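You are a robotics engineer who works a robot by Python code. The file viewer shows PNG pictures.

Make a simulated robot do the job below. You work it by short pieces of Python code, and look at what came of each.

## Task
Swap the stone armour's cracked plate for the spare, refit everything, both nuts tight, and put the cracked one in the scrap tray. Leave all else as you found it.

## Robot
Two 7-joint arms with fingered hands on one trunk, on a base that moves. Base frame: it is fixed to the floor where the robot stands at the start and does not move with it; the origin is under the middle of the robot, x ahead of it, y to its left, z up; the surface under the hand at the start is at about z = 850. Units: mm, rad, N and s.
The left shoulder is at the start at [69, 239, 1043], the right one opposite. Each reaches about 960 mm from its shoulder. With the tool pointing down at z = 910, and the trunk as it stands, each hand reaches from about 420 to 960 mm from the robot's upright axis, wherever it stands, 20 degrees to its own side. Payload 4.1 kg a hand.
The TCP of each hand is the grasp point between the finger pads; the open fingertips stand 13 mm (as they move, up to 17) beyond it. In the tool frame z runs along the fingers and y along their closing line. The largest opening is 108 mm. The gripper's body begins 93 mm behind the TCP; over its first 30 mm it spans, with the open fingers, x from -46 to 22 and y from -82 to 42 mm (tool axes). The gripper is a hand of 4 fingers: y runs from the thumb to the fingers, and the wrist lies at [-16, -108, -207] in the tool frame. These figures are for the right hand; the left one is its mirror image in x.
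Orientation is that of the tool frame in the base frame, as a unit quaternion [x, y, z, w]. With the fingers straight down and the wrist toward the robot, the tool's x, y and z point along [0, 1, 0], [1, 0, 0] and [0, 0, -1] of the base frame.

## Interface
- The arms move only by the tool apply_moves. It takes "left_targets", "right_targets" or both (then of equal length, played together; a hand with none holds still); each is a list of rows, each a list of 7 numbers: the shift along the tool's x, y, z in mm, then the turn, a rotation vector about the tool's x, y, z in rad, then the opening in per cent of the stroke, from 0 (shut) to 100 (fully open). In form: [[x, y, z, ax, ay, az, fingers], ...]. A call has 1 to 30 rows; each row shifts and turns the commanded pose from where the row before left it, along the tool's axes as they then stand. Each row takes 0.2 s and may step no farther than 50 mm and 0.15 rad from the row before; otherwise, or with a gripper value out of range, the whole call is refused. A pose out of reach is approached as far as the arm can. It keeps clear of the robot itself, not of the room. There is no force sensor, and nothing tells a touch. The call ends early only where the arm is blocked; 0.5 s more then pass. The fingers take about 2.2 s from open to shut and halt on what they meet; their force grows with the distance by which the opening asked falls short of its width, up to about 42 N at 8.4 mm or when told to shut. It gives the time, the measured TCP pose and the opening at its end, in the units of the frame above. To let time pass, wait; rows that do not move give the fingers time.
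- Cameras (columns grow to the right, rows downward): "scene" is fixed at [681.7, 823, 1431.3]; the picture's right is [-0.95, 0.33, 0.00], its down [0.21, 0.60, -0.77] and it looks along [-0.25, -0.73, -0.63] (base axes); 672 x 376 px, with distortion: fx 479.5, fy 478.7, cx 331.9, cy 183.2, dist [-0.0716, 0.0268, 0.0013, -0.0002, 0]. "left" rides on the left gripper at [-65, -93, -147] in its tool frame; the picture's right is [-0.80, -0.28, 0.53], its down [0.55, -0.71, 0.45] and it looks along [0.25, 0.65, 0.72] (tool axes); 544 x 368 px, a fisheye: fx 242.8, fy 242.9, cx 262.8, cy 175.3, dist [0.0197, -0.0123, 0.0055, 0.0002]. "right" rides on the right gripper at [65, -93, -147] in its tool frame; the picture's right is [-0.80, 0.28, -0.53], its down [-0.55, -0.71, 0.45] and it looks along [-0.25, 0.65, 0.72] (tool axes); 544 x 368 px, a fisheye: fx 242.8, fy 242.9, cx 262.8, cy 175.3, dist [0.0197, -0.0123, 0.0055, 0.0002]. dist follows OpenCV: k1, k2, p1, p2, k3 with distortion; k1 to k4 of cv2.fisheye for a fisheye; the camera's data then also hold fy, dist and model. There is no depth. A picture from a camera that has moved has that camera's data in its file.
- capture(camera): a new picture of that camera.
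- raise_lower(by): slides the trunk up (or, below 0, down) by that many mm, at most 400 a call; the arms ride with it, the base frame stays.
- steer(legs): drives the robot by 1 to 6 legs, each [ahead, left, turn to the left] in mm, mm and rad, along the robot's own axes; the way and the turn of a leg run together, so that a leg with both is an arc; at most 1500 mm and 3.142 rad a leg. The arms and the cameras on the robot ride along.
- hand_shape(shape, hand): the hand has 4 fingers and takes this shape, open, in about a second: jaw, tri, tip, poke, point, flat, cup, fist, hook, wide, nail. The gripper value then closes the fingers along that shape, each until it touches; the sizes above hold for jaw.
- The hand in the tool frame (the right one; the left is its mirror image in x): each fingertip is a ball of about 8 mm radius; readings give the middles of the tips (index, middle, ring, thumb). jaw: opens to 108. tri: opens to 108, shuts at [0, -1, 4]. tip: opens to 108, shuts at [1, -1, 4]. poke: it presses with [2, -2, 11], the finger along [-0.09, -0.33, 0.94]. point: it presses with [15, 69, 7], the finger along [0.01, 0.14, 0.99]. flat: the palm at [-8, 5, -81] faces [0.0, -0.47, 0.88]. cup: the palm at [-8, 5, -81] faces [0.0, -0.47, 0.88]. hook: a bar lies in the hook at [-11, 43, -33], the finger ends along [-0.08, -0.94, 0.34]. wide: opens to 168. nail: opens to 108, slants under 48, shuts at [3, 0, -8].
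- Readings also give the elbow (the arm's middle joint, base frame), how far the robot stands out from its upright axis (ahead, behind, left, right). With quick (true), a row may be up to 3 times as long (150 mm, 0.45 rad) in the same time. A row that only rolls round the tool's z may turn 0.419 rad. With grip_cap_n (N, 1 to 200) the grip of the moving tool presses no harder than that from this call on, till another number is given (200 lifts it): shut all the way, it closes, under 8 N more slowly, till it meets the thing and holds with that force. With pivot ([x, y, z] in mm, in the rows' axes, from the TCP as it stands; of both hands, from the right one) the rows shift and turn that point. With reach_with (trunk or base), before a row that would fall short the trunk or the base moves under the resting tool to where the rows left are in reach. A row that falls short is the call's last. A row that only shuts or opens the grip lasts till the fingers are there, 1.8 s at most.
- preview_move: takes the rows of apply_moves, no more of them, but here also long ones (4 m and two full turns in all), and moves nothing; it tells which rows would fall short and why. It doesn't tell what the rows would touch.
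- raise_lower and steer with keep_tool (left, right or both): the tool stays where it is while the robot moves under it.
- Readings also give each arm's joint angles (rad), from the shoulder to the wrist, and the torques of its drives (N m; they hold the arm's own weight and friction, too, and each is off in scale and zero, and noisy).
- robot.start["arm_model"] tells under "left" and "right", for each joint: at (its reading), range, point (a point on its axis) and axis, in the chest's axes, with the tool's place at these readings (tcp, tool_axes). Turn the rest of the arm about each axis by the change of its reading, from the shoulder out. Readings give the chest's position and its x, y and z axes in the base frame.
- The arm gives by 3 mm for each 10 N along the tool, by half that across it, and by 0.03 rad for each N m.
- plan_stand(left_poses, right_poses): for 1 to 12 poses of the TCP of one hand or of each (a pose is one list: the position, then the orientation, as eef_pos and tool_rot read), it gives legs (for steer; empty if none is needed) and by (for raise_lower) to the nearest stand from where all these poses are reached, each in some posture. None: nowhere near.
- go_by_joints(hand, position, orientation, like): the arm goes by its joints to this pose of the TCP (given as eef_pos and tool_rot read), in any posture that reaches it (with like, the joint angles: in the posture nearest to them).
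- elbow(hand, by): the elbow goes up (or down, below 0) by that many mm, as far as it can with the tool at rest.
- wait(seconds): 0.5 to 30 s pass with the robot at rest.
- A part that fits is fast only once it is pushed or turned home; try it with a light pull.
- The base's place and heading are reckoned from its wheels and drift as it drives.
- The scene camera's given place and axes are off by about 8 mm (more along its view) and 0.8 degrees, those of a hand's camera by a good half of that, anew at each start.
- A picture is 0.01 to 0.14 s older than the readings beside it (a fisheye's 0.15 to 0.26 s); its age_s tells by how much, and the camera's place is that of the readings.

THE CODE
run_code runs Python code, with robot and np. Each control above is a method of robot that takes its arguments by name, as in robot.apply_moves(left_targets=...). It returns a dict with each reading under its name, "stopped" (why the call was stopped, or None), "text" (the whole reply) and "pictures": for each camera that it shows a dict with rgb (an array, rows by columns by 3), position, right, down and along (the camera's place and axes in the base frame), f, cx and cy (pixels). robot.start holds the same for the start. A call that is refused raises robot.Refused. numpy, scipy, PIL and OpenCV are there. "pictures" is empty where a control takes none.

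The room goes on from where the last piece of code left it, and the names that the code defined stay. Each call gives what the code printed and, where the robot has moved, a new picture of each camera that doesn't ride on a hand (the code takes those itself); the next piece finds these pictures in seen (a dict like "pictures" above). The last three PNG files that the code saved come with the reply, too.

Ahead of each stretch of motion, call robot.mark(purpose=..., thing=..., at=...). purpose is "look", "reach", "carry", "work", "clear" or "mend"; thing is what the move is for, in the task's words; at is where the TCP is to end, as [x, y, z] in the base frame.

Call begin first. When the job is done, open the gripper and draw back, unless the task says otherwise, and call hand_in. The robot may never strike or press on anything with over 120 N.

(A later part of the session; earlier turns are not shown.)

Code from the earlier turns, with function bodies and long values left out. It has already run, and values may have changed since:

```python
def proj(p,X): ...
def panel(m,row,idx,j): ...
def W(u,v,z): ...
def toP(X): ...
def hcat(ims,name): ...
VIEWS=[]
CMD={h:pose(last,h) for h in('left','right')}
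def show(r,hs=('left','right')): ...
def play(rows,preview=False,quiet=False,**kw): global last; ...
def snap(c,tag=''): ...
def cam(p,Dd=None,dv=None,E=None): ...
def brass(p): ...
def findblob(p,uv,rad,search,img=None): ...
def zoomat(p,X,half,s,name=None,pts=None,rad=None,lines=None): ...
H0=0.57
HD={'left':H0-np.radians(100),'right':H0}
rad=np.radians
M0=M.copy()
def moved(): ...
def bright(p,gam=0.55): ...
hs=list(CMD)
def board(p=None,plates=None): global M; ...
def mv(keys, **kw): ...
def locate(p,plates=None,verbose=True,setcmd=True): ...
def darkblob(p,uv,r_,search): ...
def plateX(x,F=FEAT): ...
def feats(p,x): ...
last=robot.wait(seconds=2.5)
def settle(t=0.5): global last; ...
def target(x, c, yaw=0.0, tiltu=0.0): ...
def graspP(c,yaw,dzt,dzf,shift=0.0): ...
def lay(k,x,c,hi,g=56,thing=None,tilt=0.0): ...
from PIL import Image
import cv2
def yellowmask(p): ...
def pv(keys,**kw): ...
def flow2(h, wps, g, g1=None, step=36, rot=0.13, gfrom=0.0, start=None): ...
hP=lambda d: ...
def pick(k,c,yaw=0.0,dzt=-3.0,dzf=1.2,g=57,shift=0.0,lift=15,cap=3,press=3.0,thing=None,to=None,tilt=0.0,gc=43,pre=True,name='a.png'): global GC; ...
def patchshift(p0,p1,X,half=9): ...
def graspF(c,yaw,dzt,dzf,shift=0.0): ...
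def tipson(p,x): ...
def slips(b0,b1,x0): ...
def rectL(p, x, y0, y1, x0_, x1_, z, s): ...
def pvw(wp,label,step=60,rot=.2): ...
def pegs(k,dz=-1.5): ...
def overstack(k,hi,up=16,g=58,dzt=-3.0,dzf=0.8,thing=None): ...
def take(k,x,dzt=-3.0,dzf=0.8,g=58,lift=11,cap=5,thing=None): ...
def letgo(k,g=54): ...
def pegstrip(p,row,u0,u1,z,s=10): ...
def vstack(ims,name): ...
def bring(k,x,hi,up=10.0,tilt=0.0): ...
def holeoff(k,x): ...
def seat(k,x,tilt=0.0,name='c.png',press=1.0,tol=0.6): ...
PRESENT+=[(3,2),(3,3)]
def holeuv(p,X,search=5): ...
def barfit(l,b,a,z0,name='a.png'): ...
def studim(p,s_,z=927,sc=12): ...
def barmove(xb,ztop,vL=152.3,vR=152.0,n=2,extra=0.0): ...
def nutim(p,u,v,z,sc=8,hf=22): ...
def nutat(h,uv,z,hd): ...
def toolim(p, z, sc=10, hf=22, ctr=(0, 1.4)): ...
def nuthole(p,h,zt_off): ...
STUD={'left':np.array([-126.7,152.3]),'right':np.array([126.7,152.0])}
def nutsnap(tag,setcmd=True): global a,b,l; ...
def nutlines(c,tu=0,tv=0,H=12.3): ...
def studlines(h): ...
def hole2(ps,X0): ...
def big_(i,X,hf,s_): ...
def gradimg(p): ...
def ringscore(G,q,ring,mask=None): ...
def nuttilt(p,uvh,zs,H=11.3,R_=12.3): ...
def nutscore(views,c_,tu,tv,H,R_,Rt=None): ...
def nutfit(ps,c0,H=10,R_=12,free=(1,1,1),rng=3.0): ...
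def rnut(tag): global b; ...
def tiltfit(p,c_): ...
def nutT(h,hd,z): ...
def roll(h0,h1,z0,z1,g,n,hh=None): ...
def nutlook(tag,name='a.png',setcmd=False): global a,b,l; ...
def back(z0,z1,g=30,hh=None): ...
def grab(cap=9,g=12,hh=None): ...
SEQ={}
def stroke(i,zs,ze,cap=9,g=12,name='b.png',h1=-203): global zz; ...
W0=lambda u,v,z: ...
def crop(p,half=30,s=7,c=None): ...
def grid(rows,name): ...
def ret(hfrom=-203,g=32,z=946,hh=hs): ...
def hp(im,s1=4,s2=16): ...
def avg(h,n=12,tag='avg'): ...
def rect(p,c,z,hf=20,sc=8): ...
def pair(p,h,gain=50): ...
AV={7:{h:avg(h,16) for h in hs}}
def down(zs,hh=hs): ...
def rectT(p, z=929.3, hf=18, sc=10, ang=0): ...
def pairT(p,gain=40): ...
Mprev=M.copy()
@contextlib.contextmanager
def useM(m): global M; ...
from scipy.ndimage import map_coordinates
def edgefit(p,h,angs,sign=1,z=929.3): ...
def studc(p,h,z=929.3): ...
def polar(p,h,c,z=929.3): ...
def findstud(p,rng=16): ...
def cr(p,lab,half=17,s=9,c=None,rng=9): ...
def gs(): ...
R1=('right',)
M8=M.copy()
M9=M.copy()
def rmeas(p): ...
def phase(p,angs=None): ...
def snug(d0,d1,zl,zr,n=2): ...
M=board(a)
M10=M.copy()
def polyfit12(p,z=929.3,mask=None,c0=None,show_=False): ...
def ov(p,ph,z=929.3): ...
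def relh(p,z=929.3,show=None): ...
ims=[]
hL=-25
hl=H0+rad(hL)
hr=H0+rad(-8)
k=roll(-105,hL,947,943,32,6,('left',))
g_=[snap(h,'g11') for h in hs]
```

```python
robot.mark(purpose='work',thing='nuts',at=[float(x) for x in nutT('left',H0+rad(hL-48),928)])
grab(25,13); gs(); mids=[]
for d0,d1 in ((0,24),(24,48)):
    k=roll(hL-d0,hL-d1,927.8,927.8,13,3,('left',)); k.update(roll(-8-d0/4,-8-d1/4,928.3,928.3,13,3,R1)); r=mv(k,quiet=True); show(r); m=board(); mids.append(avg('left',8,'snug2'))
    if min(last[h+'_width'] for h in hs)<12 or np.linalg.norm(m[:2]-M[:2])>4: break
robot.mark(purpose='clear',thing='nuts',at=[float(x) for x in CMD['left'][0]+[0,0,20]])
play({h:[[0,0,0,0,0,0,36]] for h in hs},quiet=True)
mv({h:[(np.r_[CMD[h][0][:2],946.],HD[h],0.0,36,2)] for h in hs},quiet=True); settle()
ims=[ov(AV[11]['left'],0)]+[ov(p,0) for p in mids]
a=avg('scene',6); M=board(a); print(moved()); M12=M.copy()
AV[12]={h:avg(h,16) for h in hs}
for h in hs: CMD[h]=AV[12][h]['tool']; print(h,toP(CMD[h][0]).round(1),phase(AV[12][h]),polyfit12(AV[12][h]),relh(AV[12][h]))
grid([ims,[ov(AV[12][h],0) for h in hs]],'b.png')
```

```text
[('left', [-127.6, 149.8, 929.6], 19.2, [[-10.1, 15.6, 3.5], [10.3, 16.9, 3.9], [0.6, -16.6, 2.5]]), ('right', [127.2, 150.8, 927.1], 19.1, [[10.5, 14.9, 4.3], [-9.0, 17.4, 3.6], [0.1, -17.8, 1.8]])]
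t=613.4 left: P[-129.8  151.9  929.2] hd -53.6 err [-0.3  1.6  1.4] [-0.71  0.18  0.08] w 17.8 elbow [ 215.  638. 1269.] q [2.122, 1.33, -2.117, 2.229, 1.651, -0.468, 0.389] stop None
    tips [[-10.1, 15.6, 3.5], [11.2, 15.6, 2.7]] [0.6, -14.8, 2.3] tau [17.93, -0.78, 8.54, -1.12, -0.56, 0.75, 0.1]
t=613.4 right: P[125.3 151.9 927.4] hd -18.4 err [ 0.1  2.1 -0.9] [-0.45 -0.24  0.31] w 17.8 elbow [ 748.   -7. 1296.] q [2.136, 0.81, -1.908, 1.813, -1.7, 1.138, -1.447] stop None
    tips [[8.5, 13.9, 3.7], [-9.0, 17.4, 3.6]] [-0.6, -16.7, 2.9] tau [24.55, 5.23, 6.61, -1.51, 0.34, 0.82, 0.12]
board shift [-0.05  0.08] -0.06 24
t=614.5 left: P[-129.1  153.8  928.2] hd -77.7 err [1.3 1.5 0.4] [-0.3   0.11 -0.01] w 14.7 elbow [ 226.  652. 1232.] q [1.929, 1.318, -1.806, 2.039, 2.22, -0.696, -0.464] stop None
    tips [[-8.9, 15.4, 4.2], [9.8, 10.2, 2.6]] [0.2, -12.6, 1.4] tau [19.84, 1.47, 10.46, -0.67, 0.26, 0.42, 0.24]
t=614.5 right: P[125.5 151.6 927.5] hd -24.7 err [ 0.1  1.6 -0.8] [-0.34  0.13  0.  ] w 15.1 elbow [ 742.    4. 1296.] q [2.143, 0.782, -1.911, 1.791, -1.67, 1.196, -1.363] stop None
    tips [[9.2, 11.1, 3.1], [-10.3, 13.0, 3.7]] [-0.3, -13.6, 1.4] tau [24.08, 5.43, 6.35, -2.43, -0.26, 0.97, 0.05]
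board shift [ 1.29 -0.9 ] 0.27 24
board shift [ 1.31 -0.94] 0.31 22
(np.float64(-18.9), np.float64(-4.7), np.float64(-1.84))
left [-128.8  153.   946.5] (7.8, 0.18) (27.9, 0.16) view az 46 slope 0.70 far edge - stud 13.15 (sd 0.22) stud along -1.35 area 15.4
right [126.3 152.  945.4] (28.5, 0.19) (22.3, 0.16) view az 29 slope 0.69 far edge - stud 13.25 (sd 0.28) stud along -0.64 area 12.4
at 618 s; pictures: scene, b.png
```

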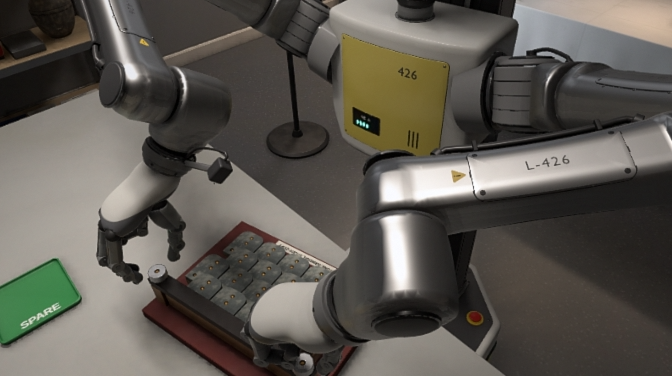

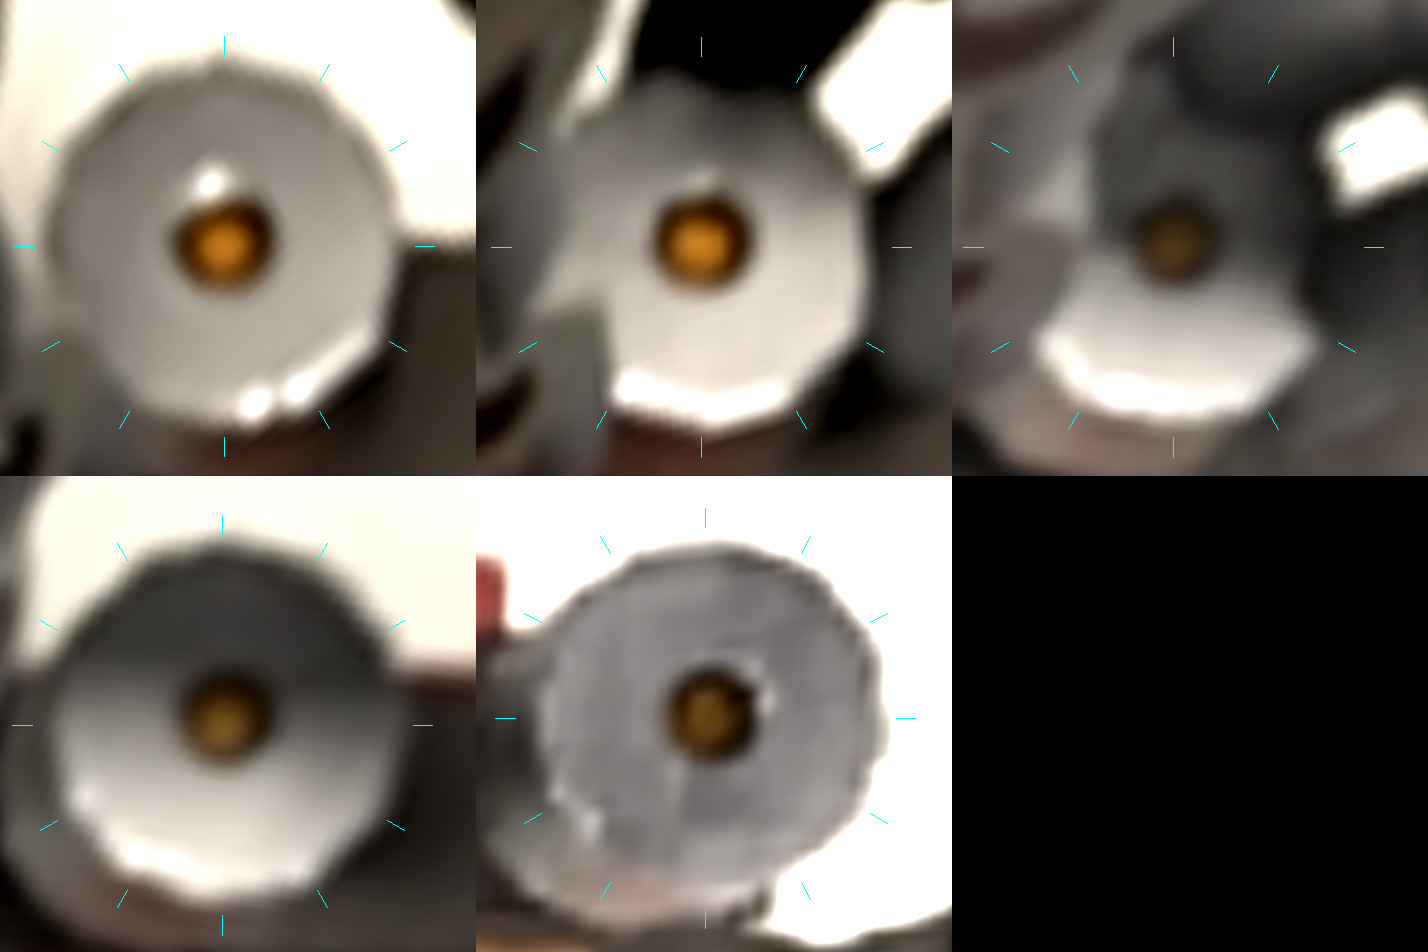

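```python
eL=W(-175,110,1040); eR=W(175,110,1040)
robot.mark(purpose='clear',thing='stone armour',at=[float(x) for x in eR])
k={'left':flow2('left',[(np.r_[CMD['left'][0][:2],985.],HD['left']+rad(8),0.0),(eL,H0+rad(-25),0.0)],36,70,gfrom=.3),
   'right':flow2('right',[(np.r_[CMD['right'][0][:2],985.],HD['right']+rad(5),0.0),(eR,H0+rad(15),0.0)],36,70,gfrom=.3)}
print(pv(k),[len(v) for v in k.values()]); r=mv(k); settle()
a=avg('scene',8); M=board(a); print(moved())
F={h:avg(h,10) for h in hs}
Image.fromarray(bright(a,.8)['rgb']).resize((1344,752),Image.LANCZOS).save('a.png')
hcat([Image.fromarray(bright(F[h],.7)['rgb']).resize((952,644),Image.LANCZOS) for h in hs],'b.png')
```

```text
every row is in reach [7, 6]
t=620.2 left: P[-174.6  109.6 1040.4] hd -30.3 err [-0.  -0.6  0.4] [ 0.22  0.42 -0.28] w 76.4 elbow [ 122.  618. 1285.] q [2.426, 1.529, -2.105, 2.361, 1.623, -0.834, 0.841] stop None
    tips [[-8.8, 45.0, 4.5], [9.2, 44.7, 3.7]] [4.5, -46.5, 2.9] tau [13.57, -5.35, 8.35, -4.55, -1.1, 0.53, 0.0]
t=620.2 right: P[ 176.8  108.4 1043.5] hd 9.8 err [-0.1 -2.4  3.5] [ 0.12  0.32 -0.22] w 73.6 elbow [ 743. -160. 1295.] q [2.173, 1.208, -1.763, 1.897, -1.456, 1.018, -2.243] stop None
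    tips [[8.9, 45.7, 4.0], [-9.0, 45.4, 3.6]] [-4.8, -45.3, 3.6] tau [20.6, -0.53, 8.11, -2.34, 0.65, -0.37, 0.11]
board shift [-0.02  0.08] -0.14 26
(np.float64(-18.7), np.float64(-4.6), np.float64(-1.98))
at 621 s; pictures: scene, a.png, b.png
```

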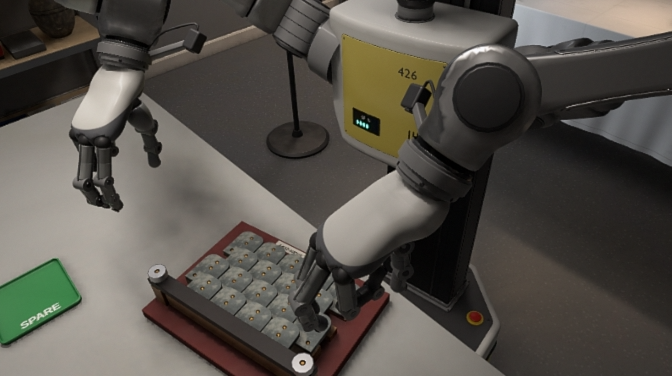

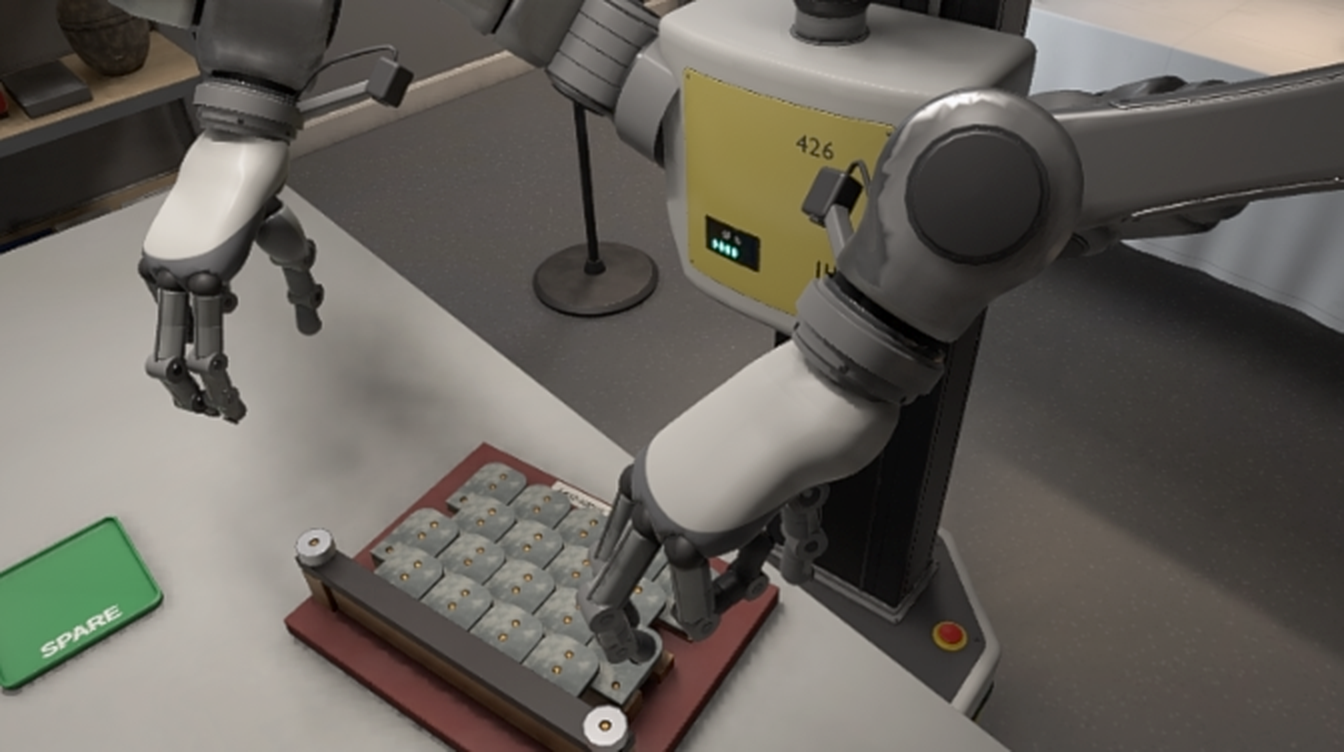

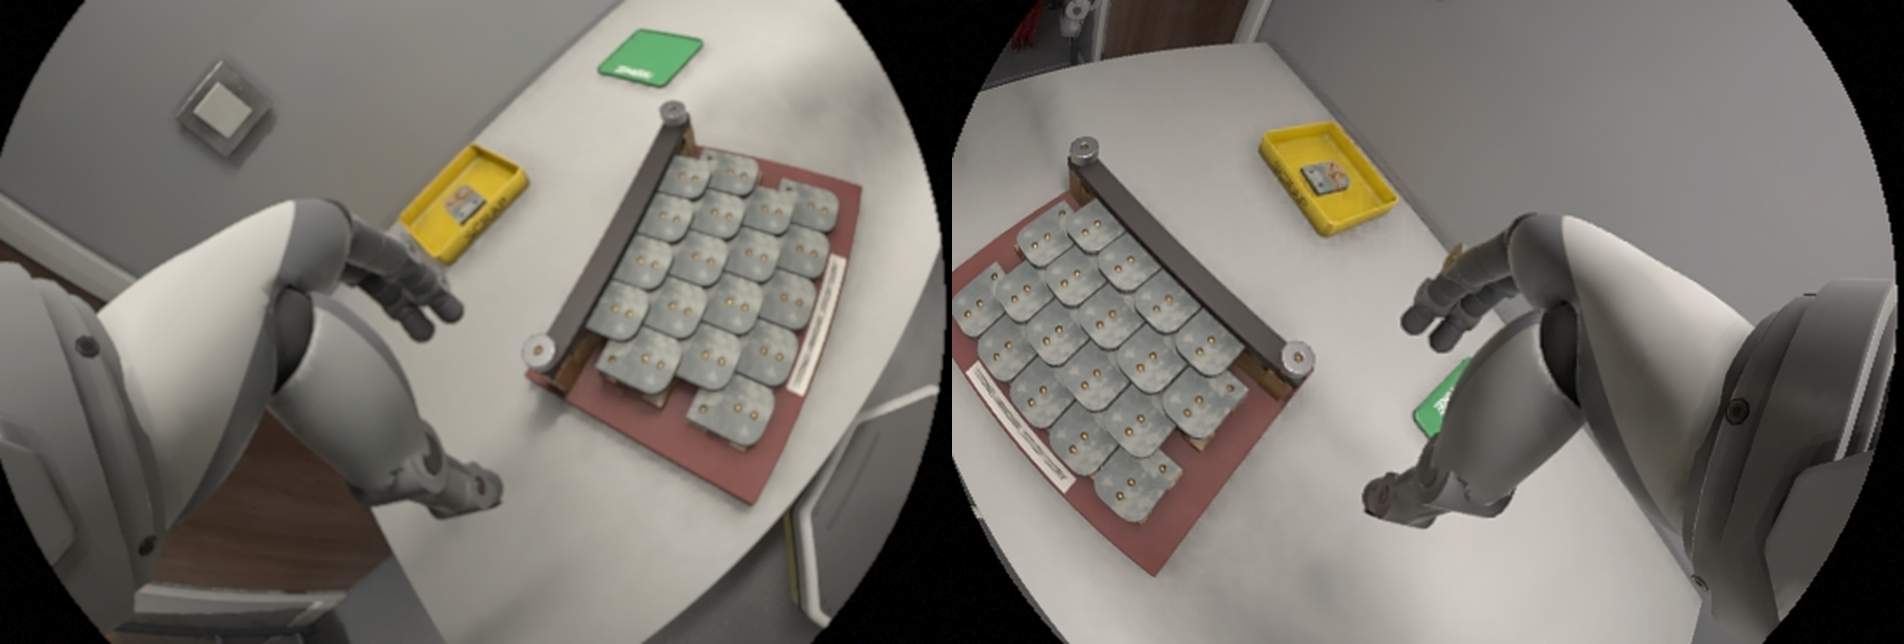

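```python
res={}
for p in (F['left'],F['right']):
    q=cam(p)
    for k,uv in p['obs'].items():
        X=panel(M,*k); sc_=q['f']/np.linalg.norm(X-q['position']); res.setdefault(k[:2],[]).append(np.linalg.norm(proj(q,X)[0]-uv)/sc_)
print({k:(len(v),round(float(np.mean(v)),1)) for k,v in sorted(res.items())}, len(res), len(PRESENT))
s0=robot.start['pictures']['scene']
grid([[Image.fromarray(bright(p,.7)['rgb']).crop((0,190,440,376)).resize((1320,558),Image.LANCZOS)] for p in (s0,a)],'a.png')
```

```text
{(0, 0): (4, 0.2), (0, 1): (4, 0.2), (0, 2): (4, 0.3), (0, 3): (4, 0.3), (0, 4): (4, 0.1), (1, 0): (4, 0.3), (1, 2): (4, 0.2), (1, 3): (4, 0.2), (2, 0): (4, 0.1), (2, 1): (4, 0.4), (2, 2): (4, 0.4), (2, 3): (4, 0.7), (2, 4): (4, 0.2), (3, 0): (4, 0.6), (3, 1): (4, 0.2), (3, 2): (4, 0.3), (3, 3): (4, 0.2)} 17 18
at 621 s; pictures: a.png
```

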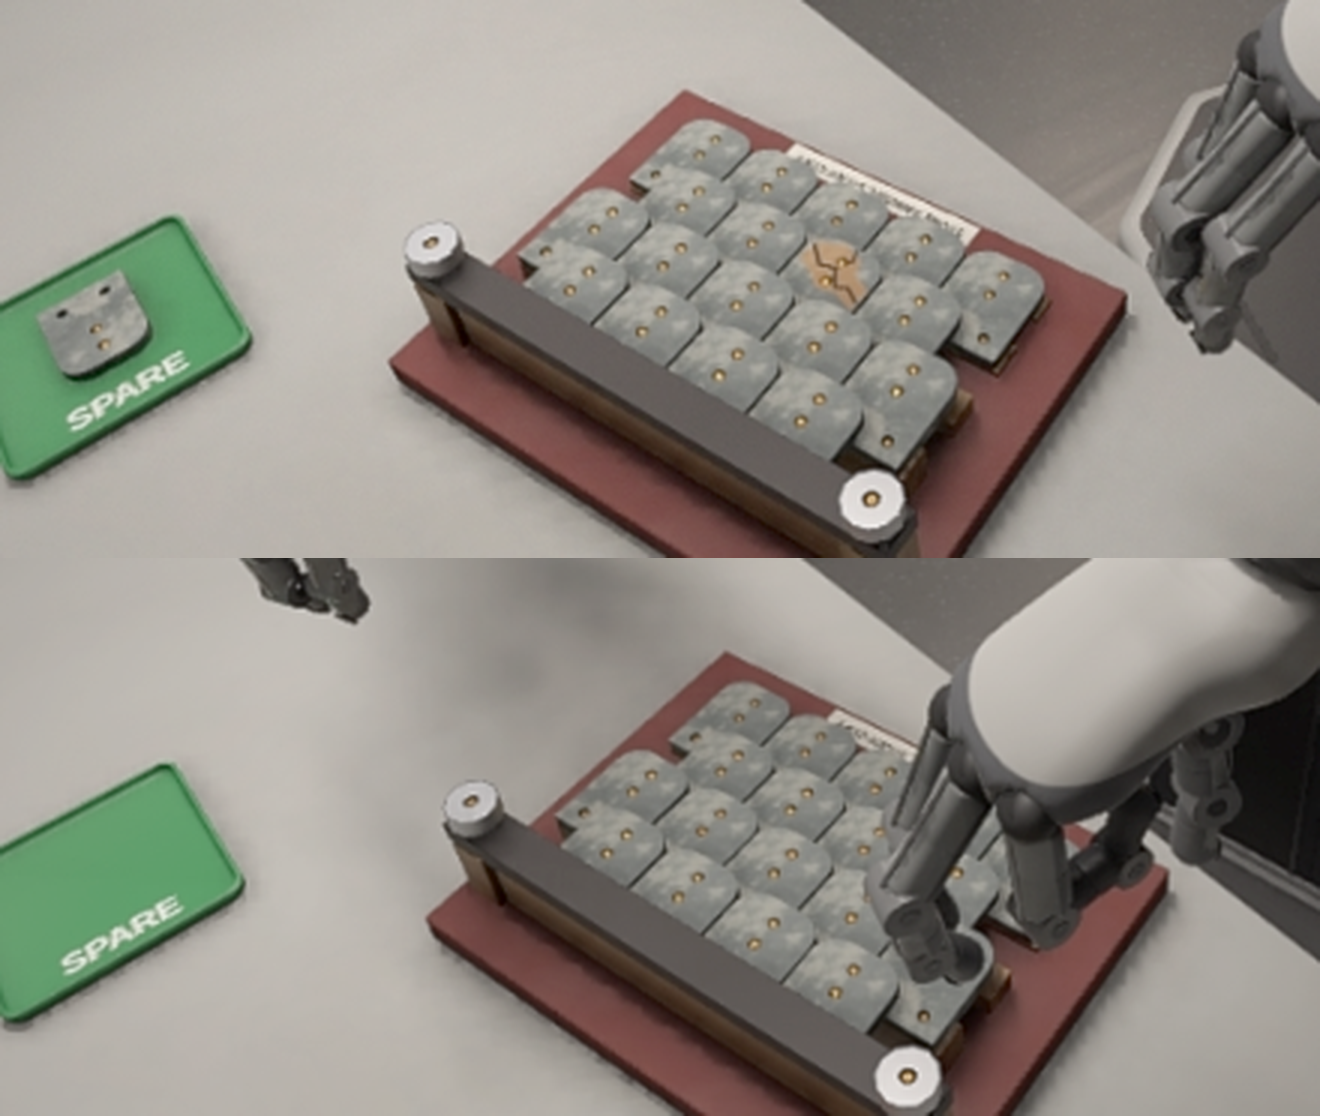

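```python
for p in (F['left'],F['right']):
    q=cam(p); br=brass(p)
    for j in (0,1):
        X=panel(M,1,1,j); sc_=q['f']/np.linalg.norm(X-q['position']); uv=proj(q,X)[0]; f=findblob(p,uv,2.3*sc_,4*sc_,br)
        print(p['cam'],j,None if f is None else round(float(np.linalg.norm(f-uv)/sc_),2))
hcat([zoomat(bright(F[h],.7),panel(M,1,1,0),60,5) for h in hs],'b.png')
```

```text
left 0 0.16
left 1 0.41
right 0 0.14
right 1 0.23
at 621 s; pictures: b.png
```

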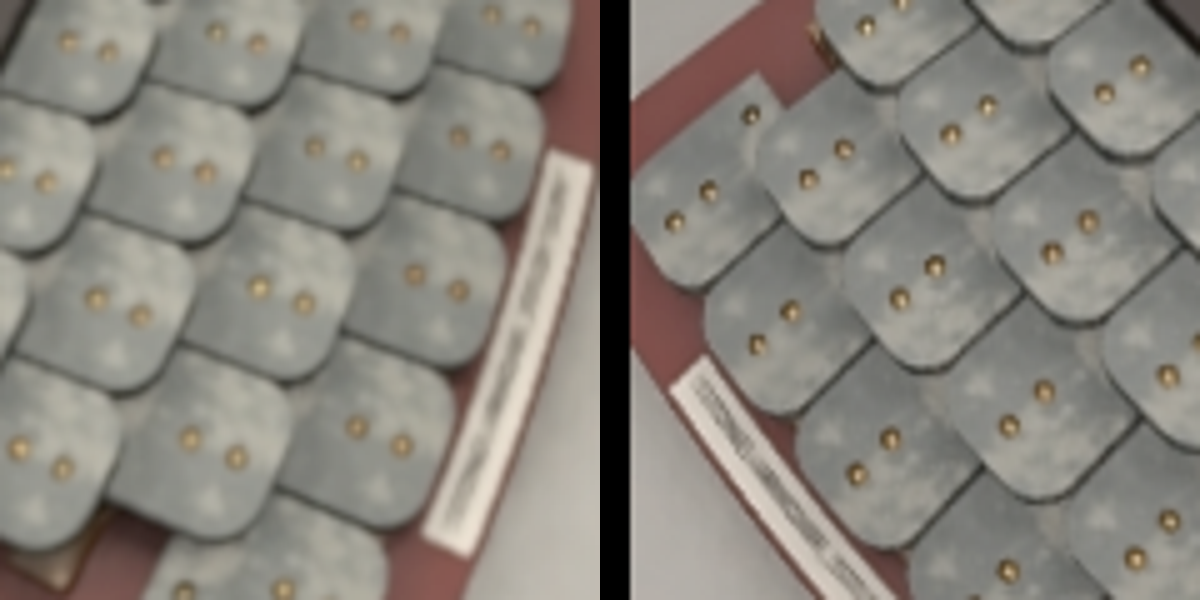

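Request:
hand_in()

```text
Handed in.
```

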